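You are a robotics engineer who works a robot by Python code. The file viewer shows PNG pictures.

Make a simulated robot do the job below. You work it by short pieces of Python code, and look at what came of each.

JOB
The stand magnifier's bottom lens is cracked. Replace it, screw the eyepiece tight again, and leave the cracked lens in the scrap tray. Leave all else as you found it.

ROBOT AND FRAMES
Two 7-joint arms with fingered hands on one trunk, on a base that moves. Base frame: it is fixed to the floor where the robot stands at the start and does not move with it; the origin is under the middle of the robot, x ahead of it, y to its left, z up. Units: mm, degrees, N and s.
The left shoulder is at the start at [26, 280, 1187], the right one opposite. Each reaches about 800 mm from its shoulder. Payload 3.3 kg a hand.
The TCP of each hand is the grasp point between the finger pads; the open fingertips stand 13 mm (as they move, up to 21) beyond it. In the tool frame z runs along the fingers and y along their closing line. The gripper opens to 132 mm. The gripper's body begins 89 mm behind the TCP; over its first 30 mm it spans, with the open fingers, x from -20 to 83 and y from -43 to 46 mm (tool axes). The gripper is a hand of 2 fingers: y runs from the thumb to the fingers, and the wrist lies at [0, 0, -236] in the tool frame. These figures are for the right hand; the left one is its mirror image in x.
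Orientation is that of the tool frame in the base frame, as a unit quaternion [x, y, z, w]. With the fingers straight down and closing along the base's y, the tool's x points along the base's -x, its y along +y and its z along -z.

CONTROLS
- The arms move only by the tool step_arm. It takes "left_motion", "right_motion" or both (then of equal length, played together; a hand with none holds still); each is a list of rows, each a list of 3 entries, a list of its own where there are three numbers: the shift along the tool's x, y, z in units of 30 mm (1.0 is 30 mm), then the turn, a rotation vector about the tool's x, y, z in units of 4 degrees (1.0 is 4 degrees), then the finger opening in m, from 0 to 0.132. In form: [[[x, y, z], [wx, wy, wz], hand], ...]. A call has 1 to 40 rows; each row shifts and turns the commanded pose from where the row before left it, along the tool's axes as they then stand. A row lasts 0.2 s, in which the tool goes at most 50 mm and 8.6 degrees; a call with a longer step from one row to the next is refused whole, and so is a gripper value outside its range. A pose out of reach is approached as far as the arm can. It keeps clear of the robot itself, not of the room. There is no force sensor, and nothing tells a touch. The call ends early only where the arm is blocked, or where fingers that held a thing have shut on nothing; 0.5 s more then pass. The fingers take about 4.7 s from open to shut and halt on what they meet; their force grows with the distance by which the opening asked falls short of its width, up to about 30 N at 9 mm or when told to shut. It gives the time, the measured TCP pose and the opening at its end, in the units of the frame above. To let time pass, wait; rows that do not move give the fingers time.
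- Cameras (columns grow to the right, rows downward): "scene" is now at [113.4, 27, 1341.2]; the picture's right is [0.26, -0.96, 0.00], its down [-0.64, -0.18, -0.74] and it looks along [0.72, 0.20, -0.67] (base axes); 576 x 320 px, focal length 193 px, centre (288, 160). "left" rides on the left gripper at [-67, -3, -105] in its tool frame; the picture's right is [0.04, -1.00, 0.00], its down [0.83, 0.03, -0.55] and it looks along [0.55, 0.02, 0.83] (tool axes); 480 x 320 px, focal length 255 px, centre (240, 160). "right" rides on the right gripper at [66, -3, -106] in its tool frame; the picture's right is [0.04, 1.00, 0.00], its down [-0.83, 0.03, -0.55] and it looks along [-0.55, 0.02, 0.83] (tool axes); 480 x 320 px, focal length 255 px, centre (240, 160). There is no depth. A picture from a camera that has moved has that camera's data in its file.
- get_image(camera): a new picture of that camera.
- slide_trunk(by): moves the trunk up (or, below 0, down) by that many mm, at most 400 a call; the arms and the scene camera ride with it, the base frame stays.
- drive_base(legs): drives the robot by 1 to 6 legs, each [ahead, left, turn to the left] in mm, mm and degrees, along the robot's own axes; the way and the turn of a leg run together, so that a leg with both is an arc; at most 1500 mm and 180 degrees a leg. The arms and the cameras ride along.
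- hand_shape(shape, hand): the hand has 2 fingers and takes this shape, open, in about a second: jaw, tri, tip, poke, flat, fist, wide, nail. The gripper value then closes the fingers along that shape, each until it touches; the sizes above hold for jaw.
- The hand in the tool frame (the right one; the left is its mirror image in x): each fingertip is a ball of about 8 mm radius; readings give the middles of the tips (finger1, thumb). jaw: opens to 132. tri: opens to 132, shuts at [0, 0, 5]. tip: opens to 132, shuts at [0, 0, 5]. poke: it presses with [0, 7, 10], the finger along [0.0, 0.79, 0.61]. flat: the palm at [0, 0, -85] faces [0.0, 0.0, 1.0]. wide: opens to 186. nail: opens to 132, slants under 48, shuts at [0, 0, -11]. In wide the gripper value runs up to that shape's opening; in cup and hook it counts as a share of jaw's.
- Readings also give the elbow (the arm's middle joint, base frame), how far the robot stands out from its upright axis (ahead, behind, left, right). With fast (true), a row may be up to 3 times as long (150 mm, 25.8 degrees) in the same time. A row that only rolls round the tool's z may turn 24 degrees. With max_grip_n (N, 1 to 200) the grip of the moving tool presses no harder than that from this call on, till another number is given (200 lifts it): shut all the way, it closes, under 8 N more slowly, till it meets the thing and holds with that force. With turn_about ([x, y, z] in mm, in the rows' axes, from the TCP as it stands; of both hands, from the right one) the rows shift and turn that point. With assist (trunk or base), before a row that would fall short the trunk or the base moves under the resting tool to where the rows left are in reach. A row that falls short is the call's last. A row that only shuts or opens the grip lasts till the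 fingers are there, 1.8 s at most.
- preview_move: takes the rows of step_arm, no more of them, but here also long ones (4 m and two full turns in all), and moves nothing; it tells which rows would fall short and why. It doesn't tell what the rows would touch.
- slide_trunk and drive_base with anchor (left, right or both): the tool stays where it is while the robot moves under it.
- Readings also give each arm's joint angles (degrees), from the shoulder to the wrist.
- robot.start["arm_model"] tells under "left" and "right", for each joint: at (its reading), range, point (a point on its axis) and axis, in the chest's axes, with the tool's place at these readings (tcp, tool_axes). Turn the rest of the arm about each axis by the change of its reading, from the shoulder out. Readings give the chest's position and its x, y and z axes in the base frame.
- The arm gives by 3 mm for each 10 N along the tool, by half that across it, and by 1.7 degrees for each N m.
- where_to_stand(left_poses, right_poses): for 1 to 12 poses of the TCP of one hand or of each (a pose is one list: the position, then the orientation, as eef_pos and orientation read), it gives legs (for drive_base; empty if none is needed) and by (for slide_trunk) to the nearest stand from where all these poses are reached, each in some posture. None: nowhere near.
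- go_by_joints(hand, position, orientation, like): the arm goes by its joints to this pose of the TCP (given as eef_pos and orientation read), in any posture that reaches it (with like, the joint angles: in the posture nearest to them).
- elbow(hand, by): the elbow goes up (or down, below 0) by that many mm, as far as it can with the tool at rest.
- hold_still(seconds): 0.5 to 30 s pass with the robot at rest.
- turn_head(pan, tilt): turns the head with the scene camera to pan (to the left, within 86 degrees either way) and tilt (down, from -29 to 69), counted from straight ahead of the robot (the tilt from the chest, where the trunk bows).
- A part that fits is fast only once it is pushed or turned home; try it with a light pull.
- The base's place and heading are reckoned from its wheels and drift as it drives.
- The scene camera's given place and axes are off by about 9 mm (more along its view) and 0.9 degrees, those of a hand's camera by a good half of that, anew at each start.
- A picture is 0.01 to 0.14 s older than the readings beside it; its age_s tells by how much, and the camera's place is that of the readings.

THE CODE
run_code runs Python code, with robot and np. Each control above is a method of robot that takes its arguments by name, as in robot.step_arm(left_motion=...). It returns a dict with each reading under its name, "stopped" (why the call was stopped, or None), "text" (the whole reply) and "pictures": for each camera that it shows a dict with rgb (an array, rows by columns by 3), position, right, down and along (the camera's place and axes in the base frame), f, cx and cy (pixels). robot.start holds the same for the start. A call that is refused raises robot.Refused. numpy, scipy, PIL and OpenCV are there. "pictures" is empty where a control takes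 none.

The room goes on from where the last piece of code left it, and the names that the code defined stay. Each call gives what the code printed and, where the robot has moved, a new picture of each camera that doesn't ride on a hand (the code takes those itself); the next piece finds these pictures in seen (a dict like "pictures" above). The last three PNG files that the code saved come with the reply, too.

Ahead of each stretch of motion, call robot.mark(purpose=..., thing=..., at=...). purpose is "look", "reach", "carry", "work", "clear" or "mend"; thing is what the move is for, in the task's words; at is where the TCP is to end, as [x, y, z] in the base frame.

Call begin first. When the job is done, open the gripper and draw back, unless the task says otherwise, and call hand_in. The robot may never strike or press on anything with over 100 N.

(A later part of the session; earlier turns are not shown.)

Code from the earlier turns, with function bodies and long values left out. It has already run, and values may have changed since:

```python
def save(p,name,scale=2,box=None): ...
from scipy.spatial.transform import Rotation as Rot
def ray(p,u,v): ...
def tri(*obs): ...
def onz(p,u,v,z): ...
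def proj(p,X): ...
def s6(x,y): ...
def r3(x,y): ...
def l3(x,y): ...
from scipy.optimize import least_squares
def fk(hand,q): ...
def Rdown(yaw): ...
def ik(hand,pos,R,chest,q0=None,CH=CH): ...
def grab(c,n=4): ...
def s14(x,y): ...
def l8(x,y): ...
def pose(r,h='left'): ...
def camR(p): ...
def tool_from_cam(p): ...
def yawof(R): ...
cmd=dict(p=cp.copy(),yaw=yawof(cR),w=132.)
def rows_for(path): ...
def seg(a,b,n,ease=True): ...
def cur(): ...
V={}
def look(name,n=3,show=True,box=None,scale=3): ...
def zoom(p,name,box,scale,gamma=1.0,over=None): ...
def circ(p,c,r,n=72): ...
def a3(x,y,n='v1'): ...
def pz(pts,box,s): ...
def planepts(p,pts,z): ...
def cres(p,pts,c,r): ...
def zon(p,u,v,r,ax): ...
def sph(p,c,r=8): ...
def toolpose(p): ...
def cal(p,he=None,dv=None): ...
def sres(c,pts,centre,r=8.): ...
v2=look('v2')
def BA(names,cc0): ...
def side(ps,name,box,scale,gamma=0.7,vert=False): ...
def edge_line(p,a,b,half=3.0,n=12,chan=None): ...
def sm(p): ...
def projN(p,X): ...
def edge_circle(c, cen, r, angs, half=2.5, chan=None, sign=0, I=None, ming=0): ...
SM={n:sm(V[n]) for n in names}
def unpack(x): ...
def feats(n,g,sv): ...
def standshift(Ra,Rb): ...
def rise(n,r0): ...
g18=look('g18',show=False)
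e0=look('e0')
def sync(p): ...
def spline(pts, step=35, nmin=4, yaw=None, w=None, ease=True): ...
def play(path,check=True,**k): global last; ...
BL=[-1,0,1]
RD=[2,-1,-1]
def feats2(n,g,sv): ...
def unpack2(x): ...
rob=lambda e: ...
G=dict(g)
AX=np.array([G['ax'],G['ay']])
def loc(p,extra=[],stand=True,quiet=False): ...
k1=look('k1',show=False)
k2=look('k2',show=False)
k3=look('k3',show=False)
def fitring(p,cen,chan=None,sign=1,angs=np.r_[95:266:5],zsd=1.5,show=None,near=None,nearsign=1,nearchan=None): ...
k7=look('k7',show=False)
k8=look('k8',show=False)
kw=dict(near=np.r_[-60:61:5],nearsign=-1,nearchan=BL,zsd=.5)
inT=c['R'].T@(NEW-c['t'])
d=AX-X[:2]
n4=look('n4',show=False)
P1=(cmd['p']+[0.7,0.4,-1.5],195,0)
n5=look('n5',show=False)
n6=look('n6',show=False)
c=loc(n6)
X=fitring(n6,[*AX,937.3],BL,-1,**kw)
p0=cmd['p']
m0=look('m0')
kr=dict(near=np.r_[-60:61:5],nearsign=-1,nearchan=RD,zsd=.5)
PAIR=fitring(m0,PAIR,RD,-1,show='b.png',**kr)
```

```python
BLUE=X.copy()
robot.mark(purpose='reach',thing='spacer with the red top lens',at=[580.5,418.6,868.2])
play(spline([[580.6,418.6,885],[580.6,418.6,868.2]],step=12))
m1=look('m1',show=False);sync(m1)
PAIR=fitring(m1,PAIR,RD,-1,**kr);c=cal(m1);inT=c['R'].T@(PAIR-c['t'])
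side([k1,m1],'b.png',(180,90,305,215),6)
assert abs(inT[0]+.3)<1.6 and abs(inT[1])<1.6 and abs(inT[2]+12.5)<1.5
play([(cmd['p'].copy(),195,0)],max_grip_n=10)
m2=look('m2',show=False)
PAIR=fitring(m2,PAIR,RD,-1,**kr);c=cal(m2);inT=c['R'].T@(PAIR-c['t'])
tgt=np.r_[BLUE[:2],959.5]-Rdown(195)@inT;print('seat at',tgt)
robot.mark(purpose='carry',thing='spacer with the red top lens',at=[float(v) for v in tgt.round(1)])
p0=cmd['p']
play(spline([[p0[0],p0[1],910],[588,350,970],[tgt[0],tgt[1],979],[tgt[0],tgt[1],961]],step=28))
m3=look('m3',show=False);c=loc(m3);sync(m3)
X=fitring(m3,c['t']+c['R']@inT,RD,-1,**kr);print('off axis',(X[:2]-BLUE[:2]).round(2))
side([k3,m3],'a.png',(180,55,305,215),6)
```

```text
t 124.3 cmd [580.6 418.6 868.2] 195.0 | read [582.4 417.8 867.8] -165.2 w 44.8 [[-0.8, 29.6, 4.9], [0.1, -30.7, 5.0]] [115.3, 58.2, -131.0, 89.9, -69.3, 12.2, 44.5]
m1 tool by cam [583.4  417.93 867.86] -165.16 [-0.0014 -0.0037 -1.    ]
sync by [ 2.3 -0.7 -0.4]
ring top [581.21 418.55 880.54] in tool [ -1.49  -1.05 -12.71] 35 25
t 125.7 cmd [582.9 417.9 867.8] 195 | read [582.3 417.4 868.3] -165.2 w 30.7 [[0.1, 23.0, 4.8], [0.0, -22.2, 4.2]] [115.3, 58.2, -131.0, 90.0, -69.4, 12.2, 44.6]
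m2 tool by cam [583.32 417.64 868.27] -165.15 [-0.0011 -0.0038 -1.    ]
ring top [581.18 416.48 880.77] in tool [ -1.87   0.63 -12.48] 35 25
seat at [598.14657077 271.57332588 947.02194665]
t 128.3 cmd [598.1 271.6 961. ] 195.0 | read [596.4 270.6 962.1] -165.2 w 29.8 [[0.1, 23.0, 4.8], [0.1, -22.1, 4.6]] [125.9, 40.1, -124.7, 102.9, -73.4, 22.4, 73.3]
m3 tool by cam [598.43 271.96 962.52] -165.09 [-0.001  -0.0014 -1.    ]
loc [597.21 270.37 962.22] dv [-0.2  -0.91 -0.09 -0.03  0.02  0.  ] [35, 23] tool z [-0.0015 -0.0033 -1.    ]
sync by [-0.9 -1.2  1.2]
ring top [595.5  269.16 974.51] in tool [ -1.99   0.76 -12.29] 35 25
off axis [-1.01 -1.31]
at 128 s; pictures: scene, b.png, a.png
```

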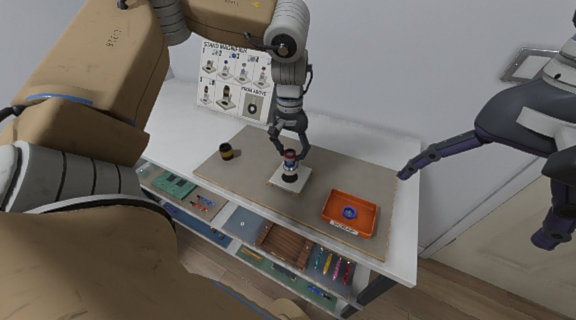

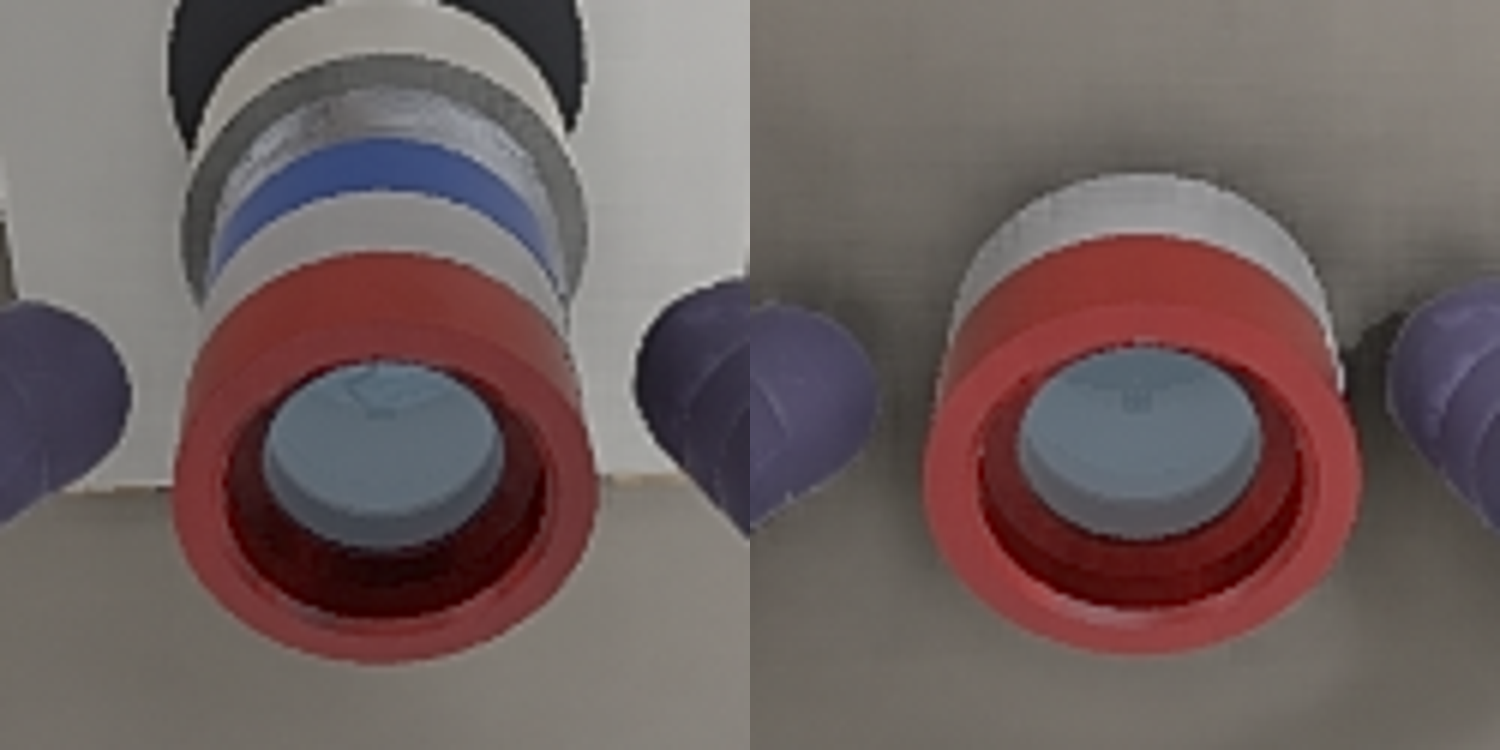

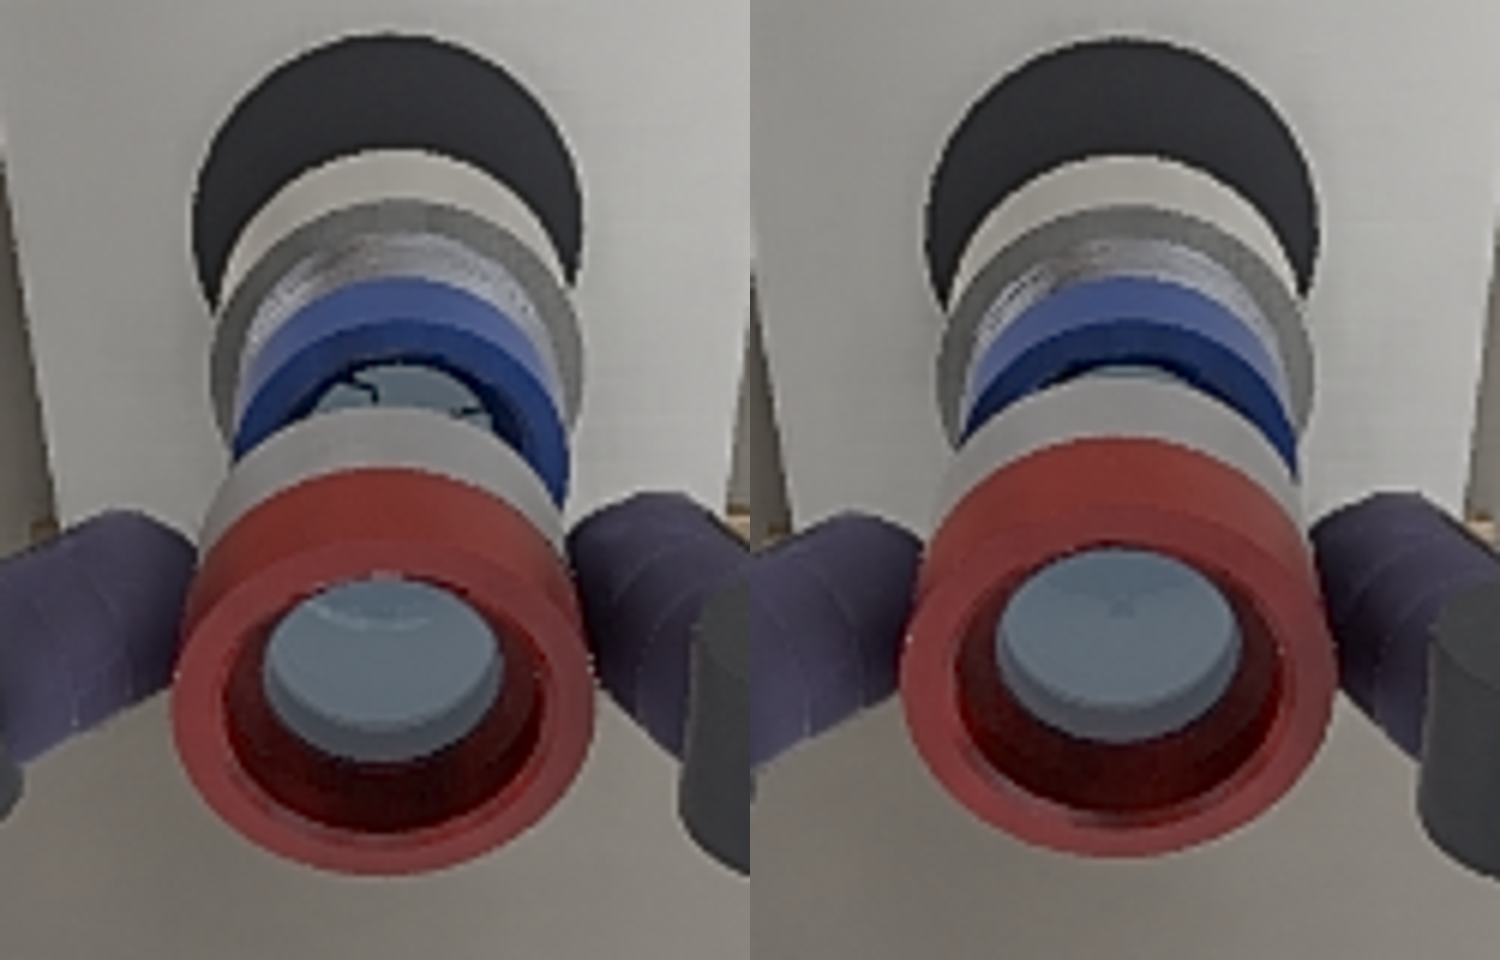

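```python
P1=(cmd['p']+[0.9,1.1,-3.5],195,0)
play(seg(cur(),P1,2,ease=False)+seg(P1,(P1[0]+[0,0,-3.8],195,0),2,ease=False))
m4=look('m4',show=False);c=loc(m4);sync(m4)
X=fitring(m4,c['t']+c['R']@inT,RD,-1,**kr);print('off axis',(X[:2]-BLUE[:2]).round(2))
zoom(c,'a.png',(180,55,305,215),7,.7,[(circ(c,BLUE,G['r']),'cyan'),(circ(c,X-[0,0,22.4],G['r']),'yellow')])
```

```text
t 129.6 cmd [598.1 271.5 954.9] 195.0 | read [596.8 271.4 953.9] -165.2 w 29.8 [[0.1, 23.0, 4.8], [0.1, -22.1, 4.6]] [124.9, 40.5, -124.9, 103.0, -72.7, 21.3, 73.1]
m4 tool by cam [599.02 271.96 954.38] -165.06 [ 0.     -0.0017 -1.    ]
loc [597.99 271.73 954.33] dv [0.07 0.05 0.19 0.01 0.01 0.  ] [35, 23] tool z [-0.0008 -0.0028 -1.    ]
sync by [-0.1  0.3 -0.6]
ring top [596.26 270.53 966.64] in tool [ -1.99   0.75 -12.31] 35 25
off axis [-0.24  0.06]
at 130 s; pictures: scene, a.png
```

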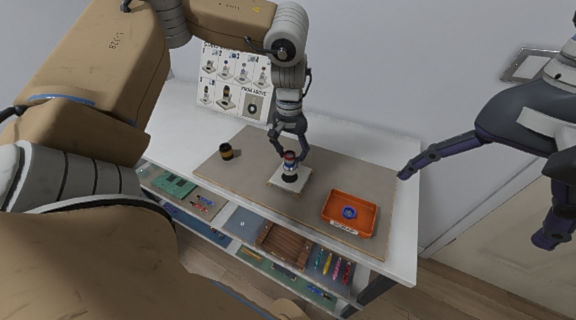

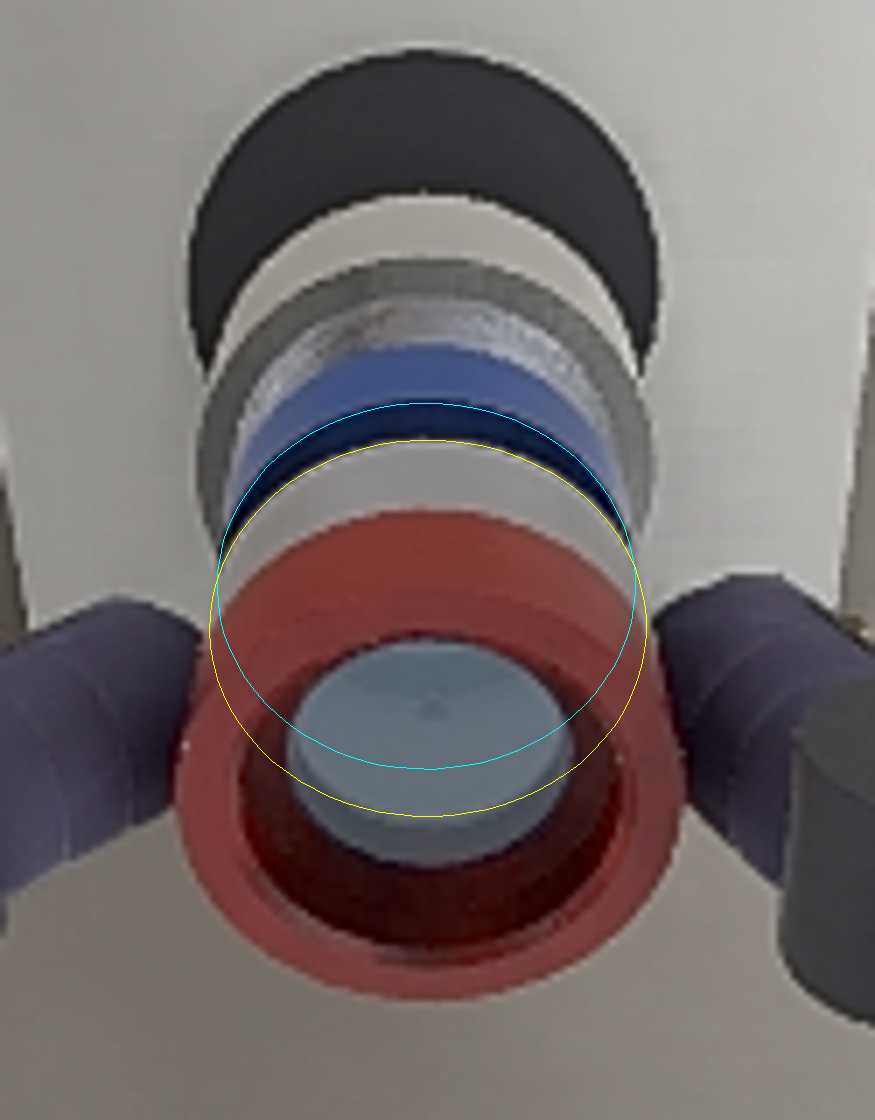

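```python
robot.mark(purpose='work',thing='spacer with the red top lens',at=[598.4,271.7,946])
play(seg(cur(),([598.5,271.6,945.8],195,0),5,ease=False))
m5=look('m5',show=False);c=loc(m5)
X=fitring(m5,c['t']+c['R']@inT,RD,-1,**kr);print('off axis',(X[:2]-AX).round(2))
print('before:');fitring(k2,[*AX,959.5],RD,-1,**kr)
side([k2,m5],'a.png',(180,55,305,215),6)
```

```text
t 131.0 cmd [598.5 271.6 945.8] 195.0 | read [598.5 272.6 945.6] -165.2 w 29.8 [[0.1, 23.0, 4.8], [0.1, -22.1, 4.6]] [123.5, 40.4, -125.0, 102.6, -71.9, 20.3, 73.1]
m5 tool by cam [598.97 272.55 945.39] -165.07 [ 0.0004 -0.0026 -1.    ]
loc [599.42 271.82 945.74] dv [ 0.69 -0.76  0.25 -0.01 -0.02  0.  ] [35, 23] tool z [-0.0001 -0.0035 -1.    ]
ring top [597.78 270.73 958.33] in tool [ -1.88   0.67 -12.59] 35 25
off axis [0.78 0.24]
before:
ring top [597.73 270.22 958.87] in tool [  0.91  -0.57 -11.73] 35 25
at 131 s; pictures: scene, a.png
```

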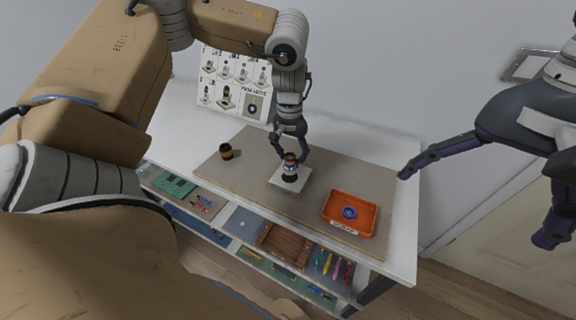

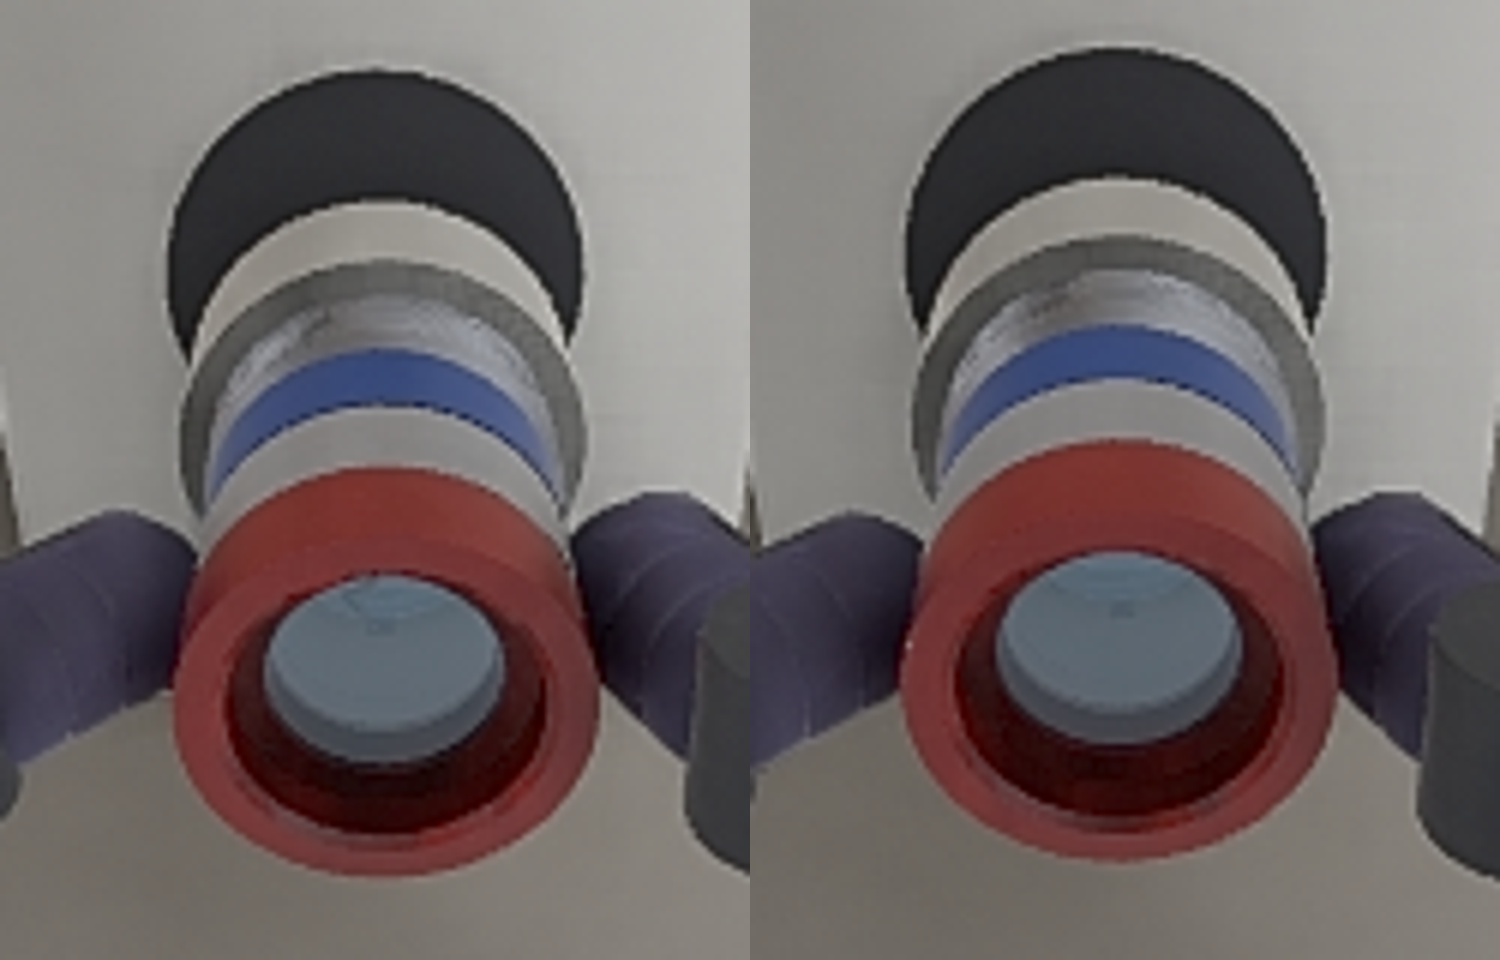

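```python
robot.mark(purpose='clear',thing='spacer with the red top lens',at=[598.5,271.6,985])
play([(cmd['p'].copy(),195,46)])
m6=look('m6',show=False);c=loc(m6);sync(m6)
RED=fitring(m6,[*AX,959.2],RD,-1,**kr);print('off axis',(RED[:2]-AX).round(2))
assert np.linalg.norm(RED-[*AX,959])<1.8
robot.mark(purpose='reach',thing='eyepiece',at=[530,510,926])
p0=cmd['p']
play(spline([[p0[0],p0[1],988],[585,345,982],[540,480,940],[530,510,936],[530,510,926]],step=38,w=57))
y0=look('y0');sync(y0)
# eyepiece model from the tight views
def efe(cen,m): return [(cen,m[0],np.r_[130:231:5],1,None),(cen-[0,0,m[1]],m[2],np.r_[-50:51:5],1,None),(cen-[0,0,m[3]],m[4],np.r_[-50:51:5],1,None)]
m=np.array([17.9,8.5,21.2,55,21.1]);zt=971.0
vs=['v1','v2','g0']
for it in range(3):
    pts={n:[edge_circle(cal(V[n]),ce,r,an,[2,1.5,1.2][it],ch,sg,SM[n],ming=8) for ce,r,an,sg,ch in efe(np.r_[AX,zt],m)] for n in vs}
    f=lambda x:np.r_[rob(np.concatenate([cres(cal(V[n]),q,ce,r) for n in vs for q,(ce,r,*_) in zip(pts[n],efe(np.r_[AX,x[5]],x[:5])) if len(q)])),(x[2]-x[4])/.1,(x[4]-G['rh'])/.3]
    s=least_squares(f,np.r_[m,zt]);m=s.x[:5];zt=s.x[5]
print(m.round(2),zt,{n:[len(q) for q in pts[n]] for n in vs})
c=cal(v2);zoom(c,'a.png',(190,80,295,220),7,.6,[(circ(c,ce,r),'cyan') for ce,r,*_ in efe(np.r_[AX,zt],m)])
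```

```text
t 131.9 cmd [598.5 271.6 945.8] 195 | read [598.4 272.3 945.2] -165.2 w 46.7 [[-0.7, 30.7, 5.4], [-0.5, -32.8, 5.2]] [123.5, 40.3, -125.0, 102.6, -71.9, 20.3, 73.1]
m6 tool by cam [598.94 272.31 945.07] -165.1 [ 0.0001 -0.0028 -1.    ]
loc [599.41 271.59 945.46] dv [ 0.74 -0.72  0.32 -0.01  0.    0.  ] [35, 23] tool z [-0.0007 -0.0037 -1.    ]
sync by [ 0.9 -0.  -0.3]
ring top [597.71 270.61 958.49] in tool [ -1.92   0.55 -13.03] 35 25
off axis [0.7  0.13]
t 134.5 cmd [530. 510. 926.] 195.0 | read [529.3 512.2 924.4] -165.2 w 56.2 [[1.1, 36.9, 4.9], [0.7, -36.9, 5.2]] [137.1, 69.0, -144.5, 84.6, -80.5, 15.8, 24.5]
y0 tool by cam [530.23 511.78 923.87] -165.13 [-0.001  -0.0045 -1.    ]
sync by [-0.2  2.  -1.9]
[18.65 10.05 21.09 55.5  21.04] 970.7203539902375 {'v1': [21, 21, 21], 'v2': [21, 21, 21], 'g0': [21, 18, 21]}
at 135 s; pictures: scene, y0.png, a.png
```

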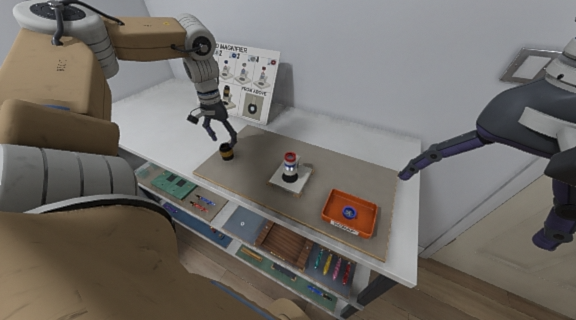

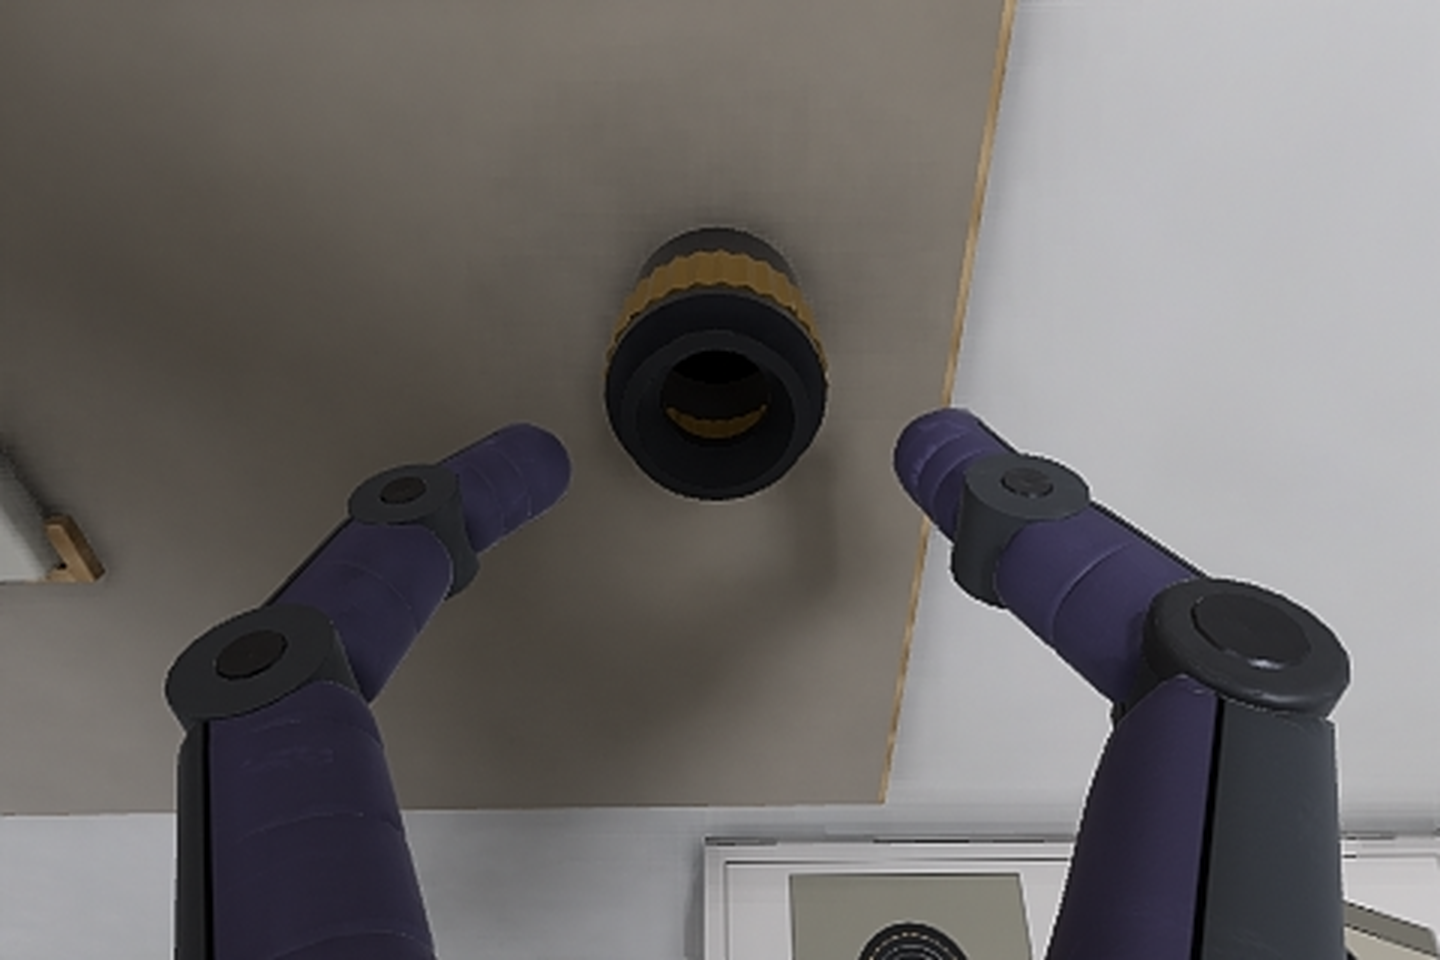

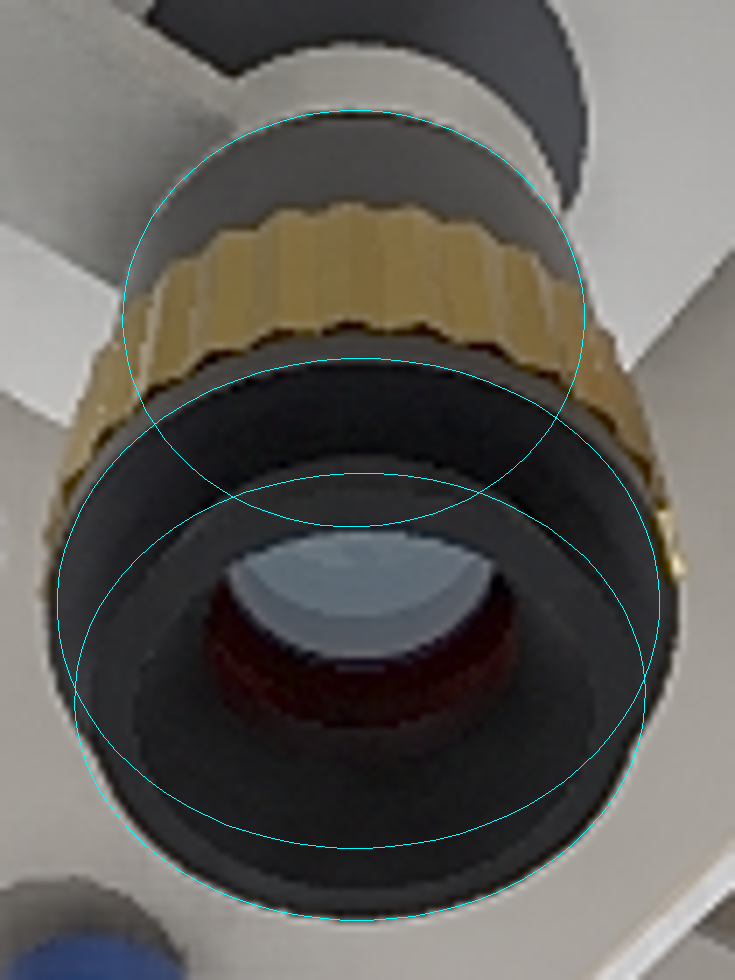

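```python
EM=m.copy();ZT=zt
def fiteye(p,cen,zsd=1.0,tilt=False,show=None,use=(0,1,2),h0=4):
    c=cal(p);I=sm(p);x=np.r_[cen,0,0];z0=x[2]
    def F(x):
        R=Rot.from_rotvec(np.radians([x[3],x[4],0])).as_matrix()
        # express the camera in the tilted frame about the top centre
        cc=dict(c);cc['position']=x[:3]+R.T@(c['position']-x[:3])
        for k in('right','down','along'):cc[k]=R.T@c[k]
        return cc,[efe(x[:3],EM)[i] for i in use],R
    for it in range(4):
        cc,fs,R=F(x)
        pts=[edge_circle(cc,ce,r,an,[h0,2.5,1.8,1.2][it] if j!=1 else [2,2,1.5,1.2][it],ch,sg,I,ming=6) for j,(ce,r,an,sg,ch) in zip(use,fs)]
        def f(x):
            cc,fs,R=F(x);e=np.concatenate([cres(cc,q,ce,r)*(0.1 if (j==1 and it==0) else 1) for j,q,(ce,r,*_) in zip(use,pts,fs) if len(q)])
            return np.r_[rob(e) if it>1 else e/np.sqrt(1+abs(e)),(x[2]-z0)/zsd,x[3:]/(2 if tilt else .01)]
        x=least_squares(f,x).x
    cc,fs,R=F(x);bot=x[:3]+R@[0,0,-EM[3]]
    print('eye top',x[:3].round(2),'bottom',bot.round(2),'tilt',x[3:].round(2),'top in tool',(c['R'].T@(x[:3]-c['t'])).round(2),[len(q) for q in pts])
    if show:zoom(cc,show,(185,45,300,220),6,.6,[(circ(cc,ce,r),'cyan') for ce,r,*_ in fs])
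    return x[:3],bot
EYE,_=fiteye(y0,np.array([530,510,908.5]),show='b.png')
robot.mark(purpose='reach',thing='eyepiece',at=[float(EYE[0]),float(EYE[1]),890.5])
play(spline([[EYE[0],EYE[1],910],[EYE[0],EYE[1],EYE[2]-18]],step=13))
y1=look('y1',show=False);sync(y1)
EYE,_=fiteye(y1,EYE,show='a.png')
print('ref');fiteye(V['g0'],np.r_[AX,ZT]);
```

```text
eye top [528.9  509.39 905.85] bottom [528.91 509.39 850.35] tilt [ 0. -0.] top in tool [-1.45  2.2  18.3 ] [21, 21, 21]
t 135.7 cmd [528.9 509.4 887.9] 195.0 | read [528.2 509.4 889.7] -165.2 w 56.2 [[1.1, 36.9, 4.9], [0.7, -36.9, 5.2]] [127.5, 71.5, -138.0, 85.2, -77.3, 11.8, 25.5]
y1 tool by cam [528.94 510.28 889.84] -165.15 [-0.002  -0.0024 -1.    ]
sync by [-0.3  0.4  1.9]
eye top [529.2  510.55 906.18] bottom [529.2  510.55 850.68] tilt [ 0. -0.] top in tool [  0.75  -0.48 -16.41] [21, 21, 21]
ref
eye top [596.93 270.   970.93] bottom [596.93 270.   915.43] tilt [ 0. -0.] top in tool [  0.28   0.52 -17.88] [21, 21, 21]
at 136 s; pictures: scene, b.png, a.png
```

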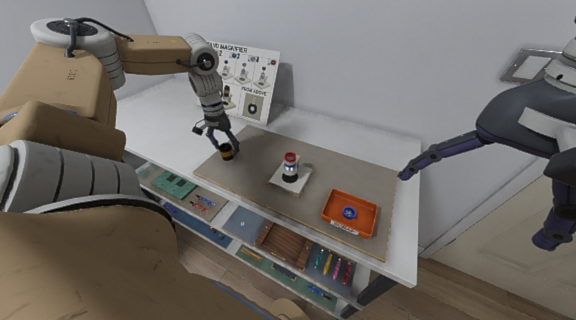

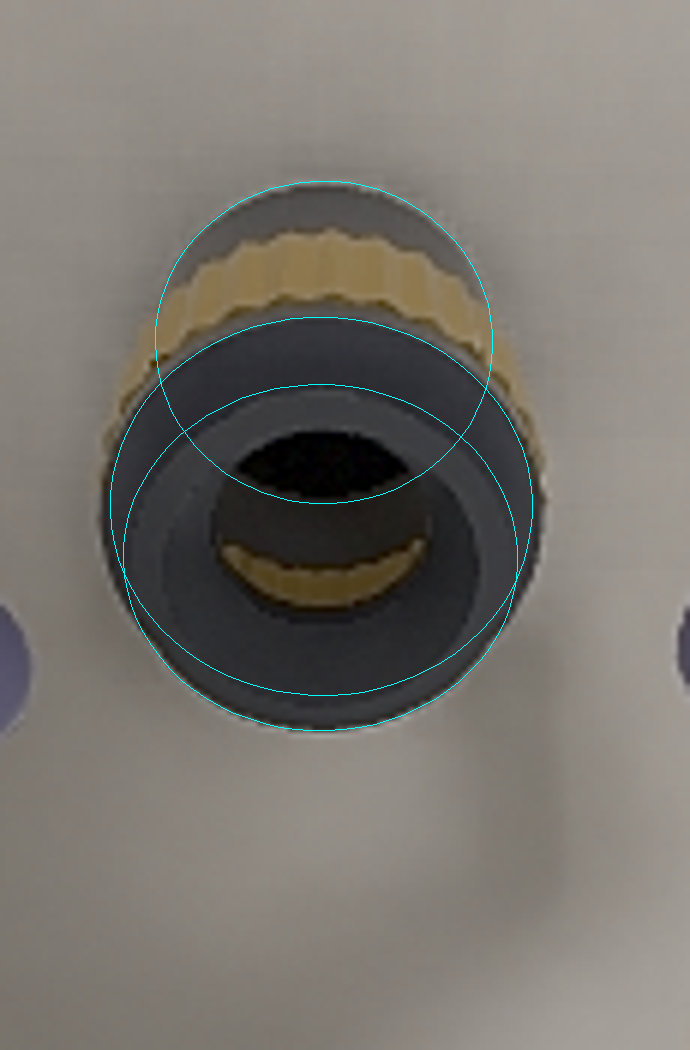

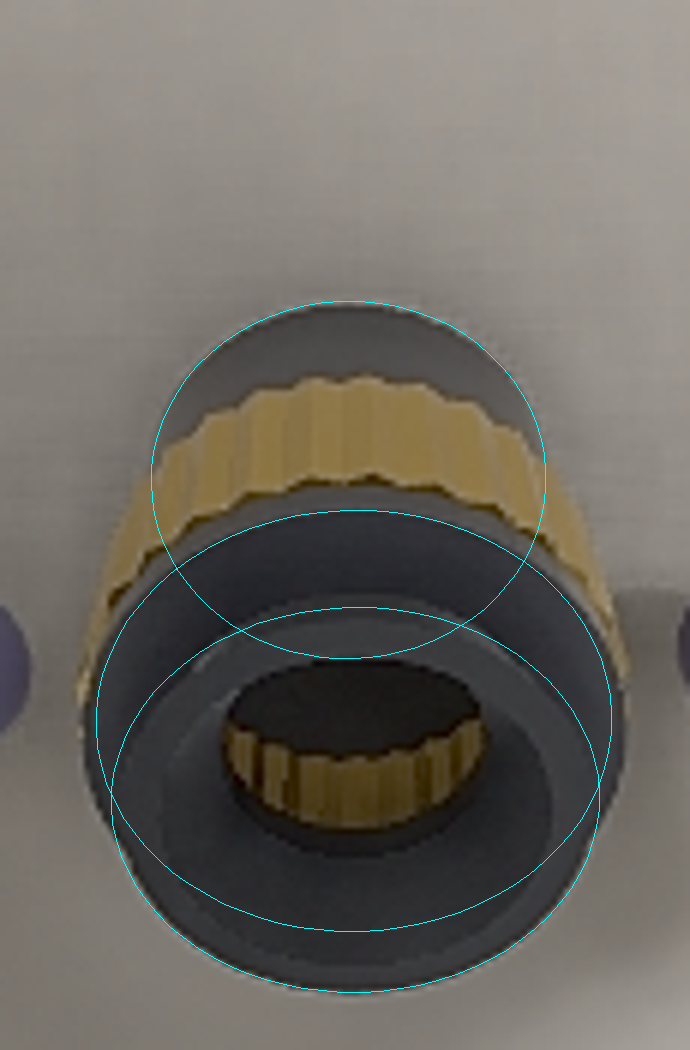

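```python
play([(cmd['p'].copy(),195,0)],max_grip_n=200)
y2=look('y2',show=False)
EYE,_=fiteye(y2,EYE,tilt=True);c=cal(y2);inT=c['R'].T@(EYE-c['t'])
tgt=np.r_[AX+[0.4,0.1],ZT+4]-Rdown(195)@inT;print('thread start at',tgt)
robot.mark(purpose='carry',thing='eyepiece',at=[float(v) for v in tgt.round(1)])
p0=cmd['p']
play(spline([[p0[0],p0[1],918],[570,390,1015],[tgt[0],tgt[1],1028],[tgt[0],tgt[1],1011]],step=34))
y3=look('y3',show=False);c=loc(y3);sync(y3)
T,B=fiteye(y3,c['t']+c['R']@inT,tilt=True,zsd=.4,show='a.png',use=(0,1,2));print('bottom off red',(B[:2]-RED[:2]).round(2))
side([e0,y3],'b.png',(180,35,305,215),6)
```

```text
t 137.0 cmd [528.6 509.8 889.8] 195 | read [528.4 509.4 889.5] -165.2 w 40.5 [[0.1, 28.4, 5.4], [-0.3, -26.3, 3.4]] [127.5, 71.5, -138.0, 85.3, -77.2, 11.8, 25.5]
y2 tool by cam [529.24 510.25 889.59] -165.18 [-0.0011 -0.0024 -1.    ]
eye top [529.65 509.12 906.8 ] bottom [529.62 509.76 851.3 ] tilt [0.66 0.03] top in tool [  0.58   0.95 -17.25] [21, 21, 21]
thread start at [596.5932025  271.34934571 957.4690665 ]
t 140.1 cmd [ 596.6  271.3 1011. ] 195.0 | read [ 595.9  270.4 1009. ] -165.2 w 40.5 [[0.1, 28.4, 5.4], [-0.3, -26.3, 3.4]] [133.9, 37.8, -126.9, 101.3, -75.5, 29.8, 71.6]
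y3 tool by cam [ 597.57  269.49 1010.08] -165.16 [ 0.0002 -0.0022 -1.    ]
loc [ 596.41  270.07 1009.52] dv [-0.32  0.13 -0.02  0.02  0.03  0.  ] [35, 23] tool z [-0.0012 -0.0028 -1.    ]
sync by [-0.2 -1.3 -1.5]
eye top [ 597.28  269.23 1026.79] bottom [597.25 270.05 971.3 ] tilt [0.85 0.03] top in tool [  0.59   1.08 -17.27] [21, 21, 20]
bottom off red [-0.46 -0.56]
at 140 s; pictures: scene, a.png, b.png
```

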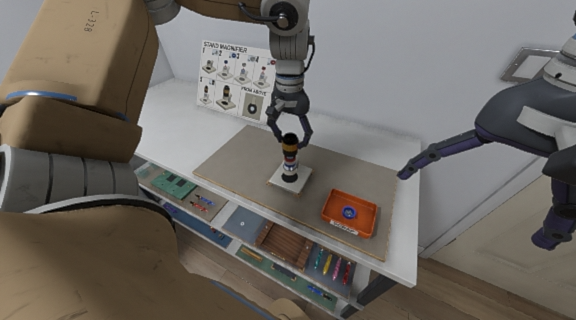

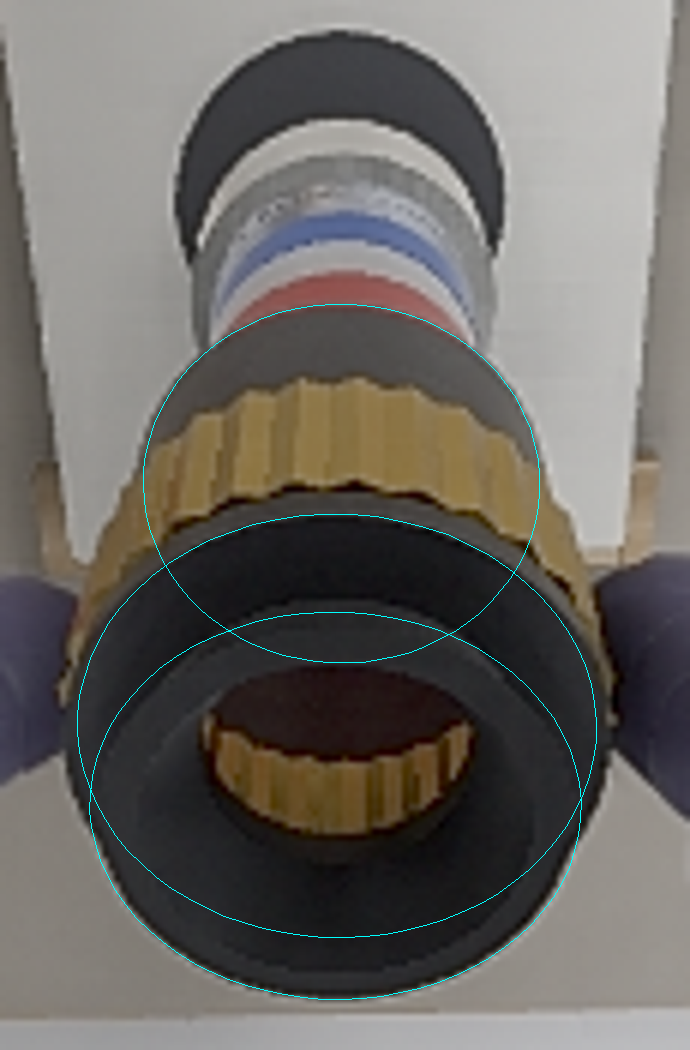

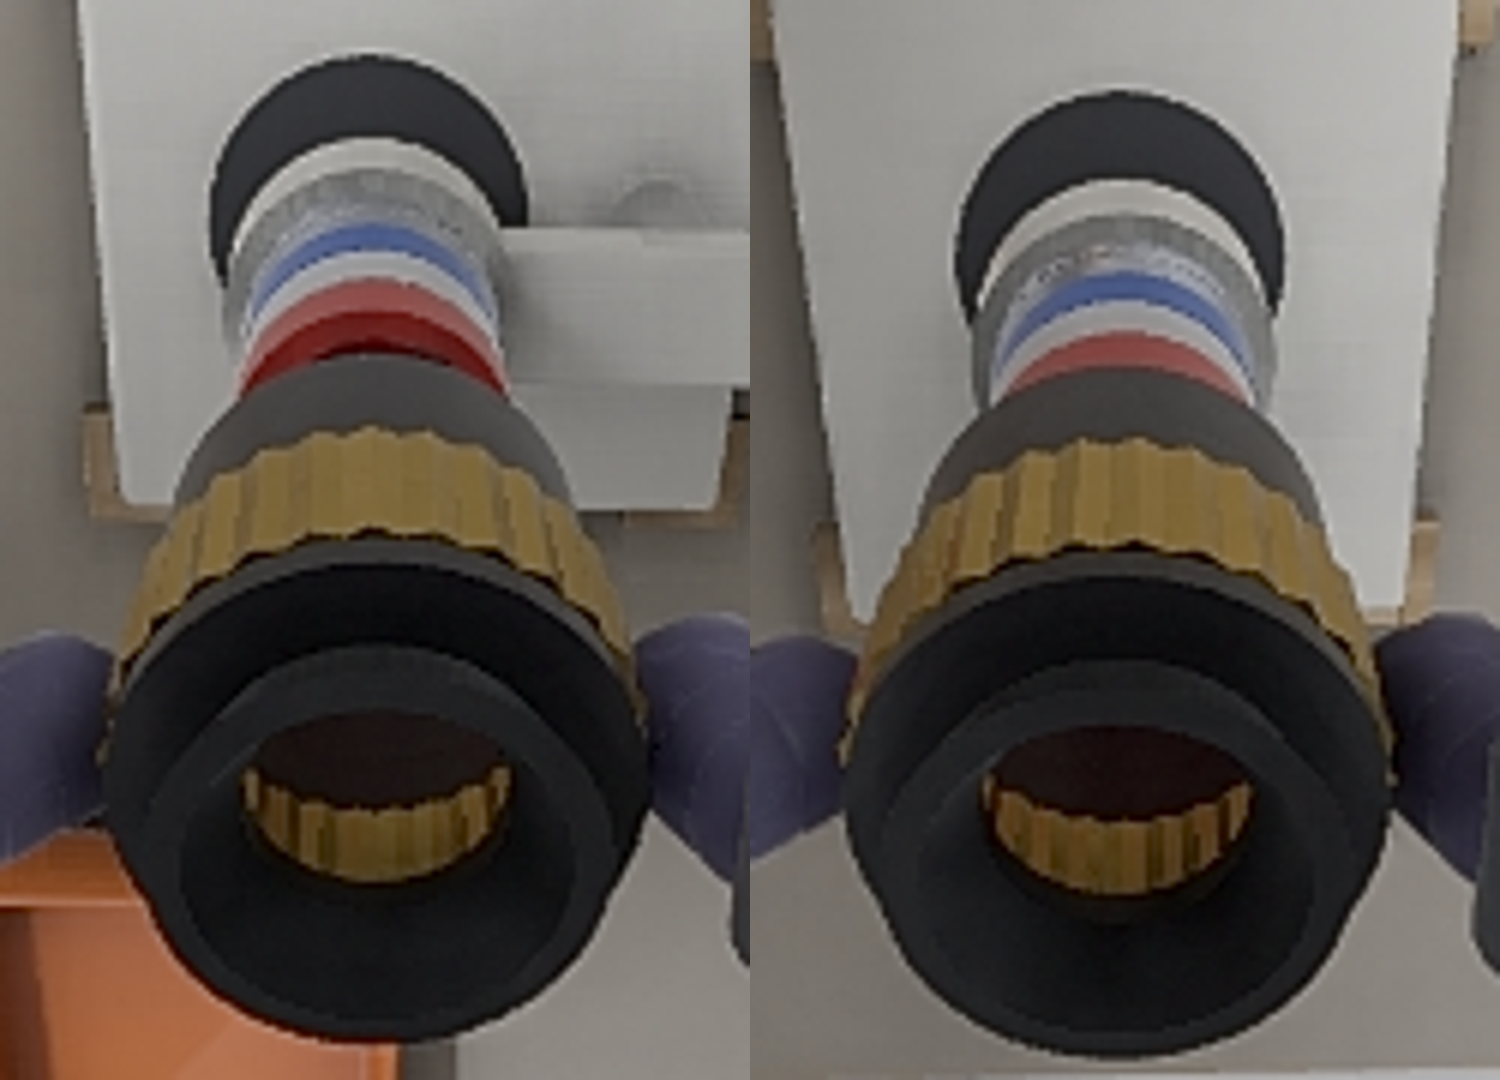

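```python
P1=(cmd['p']+[0.3,0.6,-5],195,0)
play([P1]+seg(P1,(P1[0]+[0,0,-15],195,0),5,ease=False))
y4=look('y4',show=False);c=loc(y4);sync(y4)
T,B=fiteye(y4,c['t']+c['R']@inT,tilt=True,zsd=.4,show='a.png',h0=1.5);print('bottom off axis',(B[:2]-AX).round(2))
```

```text
t 141.5 cmd [596.7 270.7 989.5] 195.0 | read [596.2 270.9 991.2] -165.2 w 40.5 [[0.1, 28.4, 5.4], [-0.3, -26.3, 3.4]] [131.4, 38.6, -126.9, 102.3, -73.9, 27.2, 72.6]
y4 tool by cam [598.78 270.13 991.55] -165.11 [-0.0015 -0.0033 -1.    ]
loc [596.97 270.35 991.2 ] dv [-0.52 -0.16 -0.18  0.01  0.03  0.  ] [35, 23] tool z [-0.0021 -0.0036 -1.    ]
sync by [ 0.3 -0.3  1.7]
eye top [ 597.85  269.54 1008.48] bottom [597.81 270.2  952.98] tilt [0.68 0.04] top in tool [  0.59   1.06 -17.28] [21, 21, 21]
bottom off axis [ 0.81 -0.29]
at 142 s; pictures: scene, a.png
```

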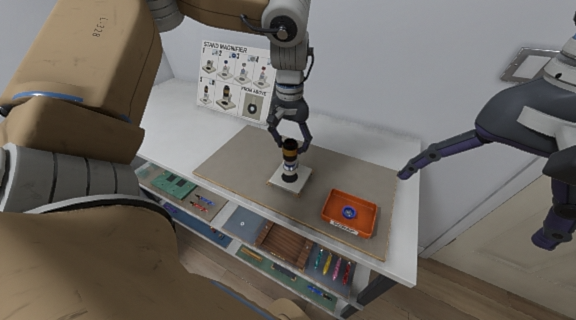

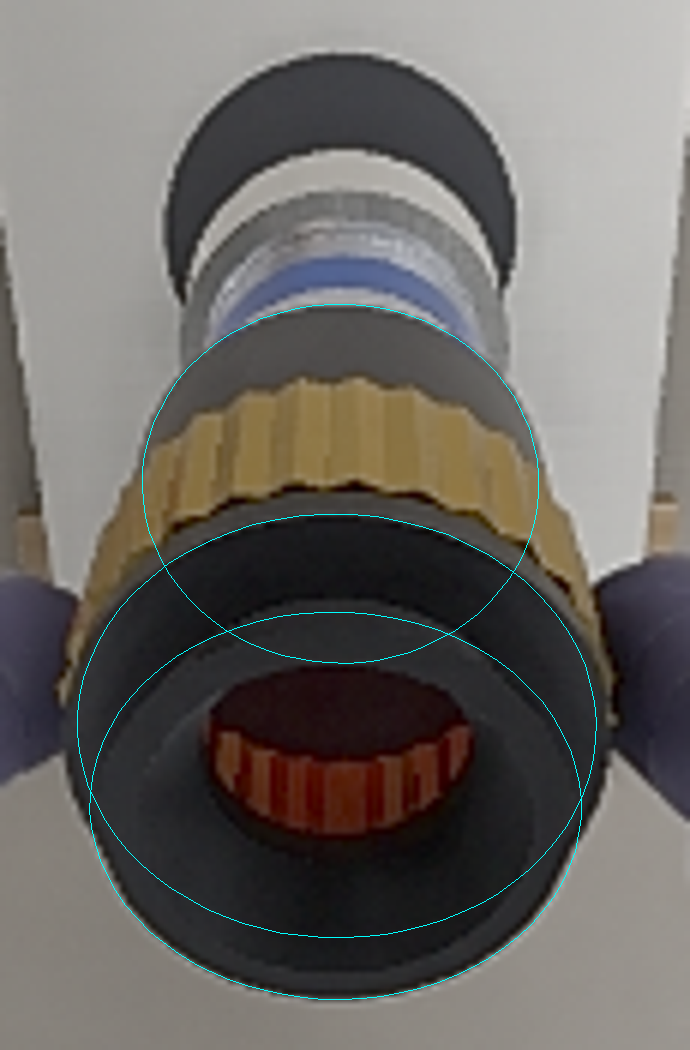

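```python
P1=(cmd['p']+[-0.7,0.7,-20],195,0)
play(seg(cur(),P1,5,ease=False)+seg(P1,([P1[0][0],P1[0][1],956.8],195,0),5,ease=False))
y5=look('y5',show=False);c=loc(y5)
T,B=fiteye(y5,c['t']+c['R']@inT,tilt=False,zsd=2,h0=1.5,use=(0,1));print('rise',T[2]-ZT)
for n in ['g0','g4','g7','g13','g18']:
    if 'dv' not in V[n]:loc(V[n],quiet=True)
    T_,_=fiteye(V[n],np.r_[AX,ZT+dict(g0=0,g4=.9,g7=1.8,g13=2.7,g18=3.6)[n]],zsd=2,h0=1.5,use=(0,1))
side([g18,y5],'a.png',(190,50,295,220),7)
```

```text
t 143.9 cmd [596.3 271.1 956.8] 195.0 | read [595.7 271.6 956.7] -165.2 w 40.8 [[0.1, 28.4, 5.4], [-0.3, -26.3, 3.4]] [126.8, 40.1, -127.2, 103.9, -70.9, 22.3, 74.0]
y5 tool by cam [597.39 271.11 957.02] -165.16 [ 0.0014 -0.0049 -1.    ]
loc [596.5  271.07 957.01] dv [-0.05 -0.29  0.15 -0.    0.03 -0.  ] [35, 23] tool z [ 0.0006 -0.0054 -1.    ]
eye top [597.11 270.75 974.69] bottom [597.11 270.75 919.18] tilt [-0. -0.] top in tool [  0.5    0.56 -17.68] [21, 21]
rise 3.965124794584426
eye top [596.92 269.99 970.93] bottom [596.92 269.99 915.43] tilt [ 0. -0.] top in tool [  0.29   0.5  -17.89] [21, 21]
eye top [596.72 270.99 971.47] bottom [596.72 270.99 915.97] tilt [ 0. -0.] top in tool [  1.3    0.22 -17.13] [21, 21]
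eye top [596.74 270.55 972.69] bottom [596.74 270.55 917.19] tilt [ 0. -0.] top in tool [  0.51   0.07 -15.45] [21, 21]
eye top [596.78 270.54 973.36] bottom [596.78 270.54 917.85] tilt [ 0. -0.] top in tool [  0.25   0.52 -13.56] [21, 21]
eye top [596.67 270.61 973.83] bottom [596.67 270.61 918.32] tilt [ 0. -0.] top in tool [ -0.21  -0.22 -16.36] [21, 21]
at 144 s; pictures: scene, a.png
```

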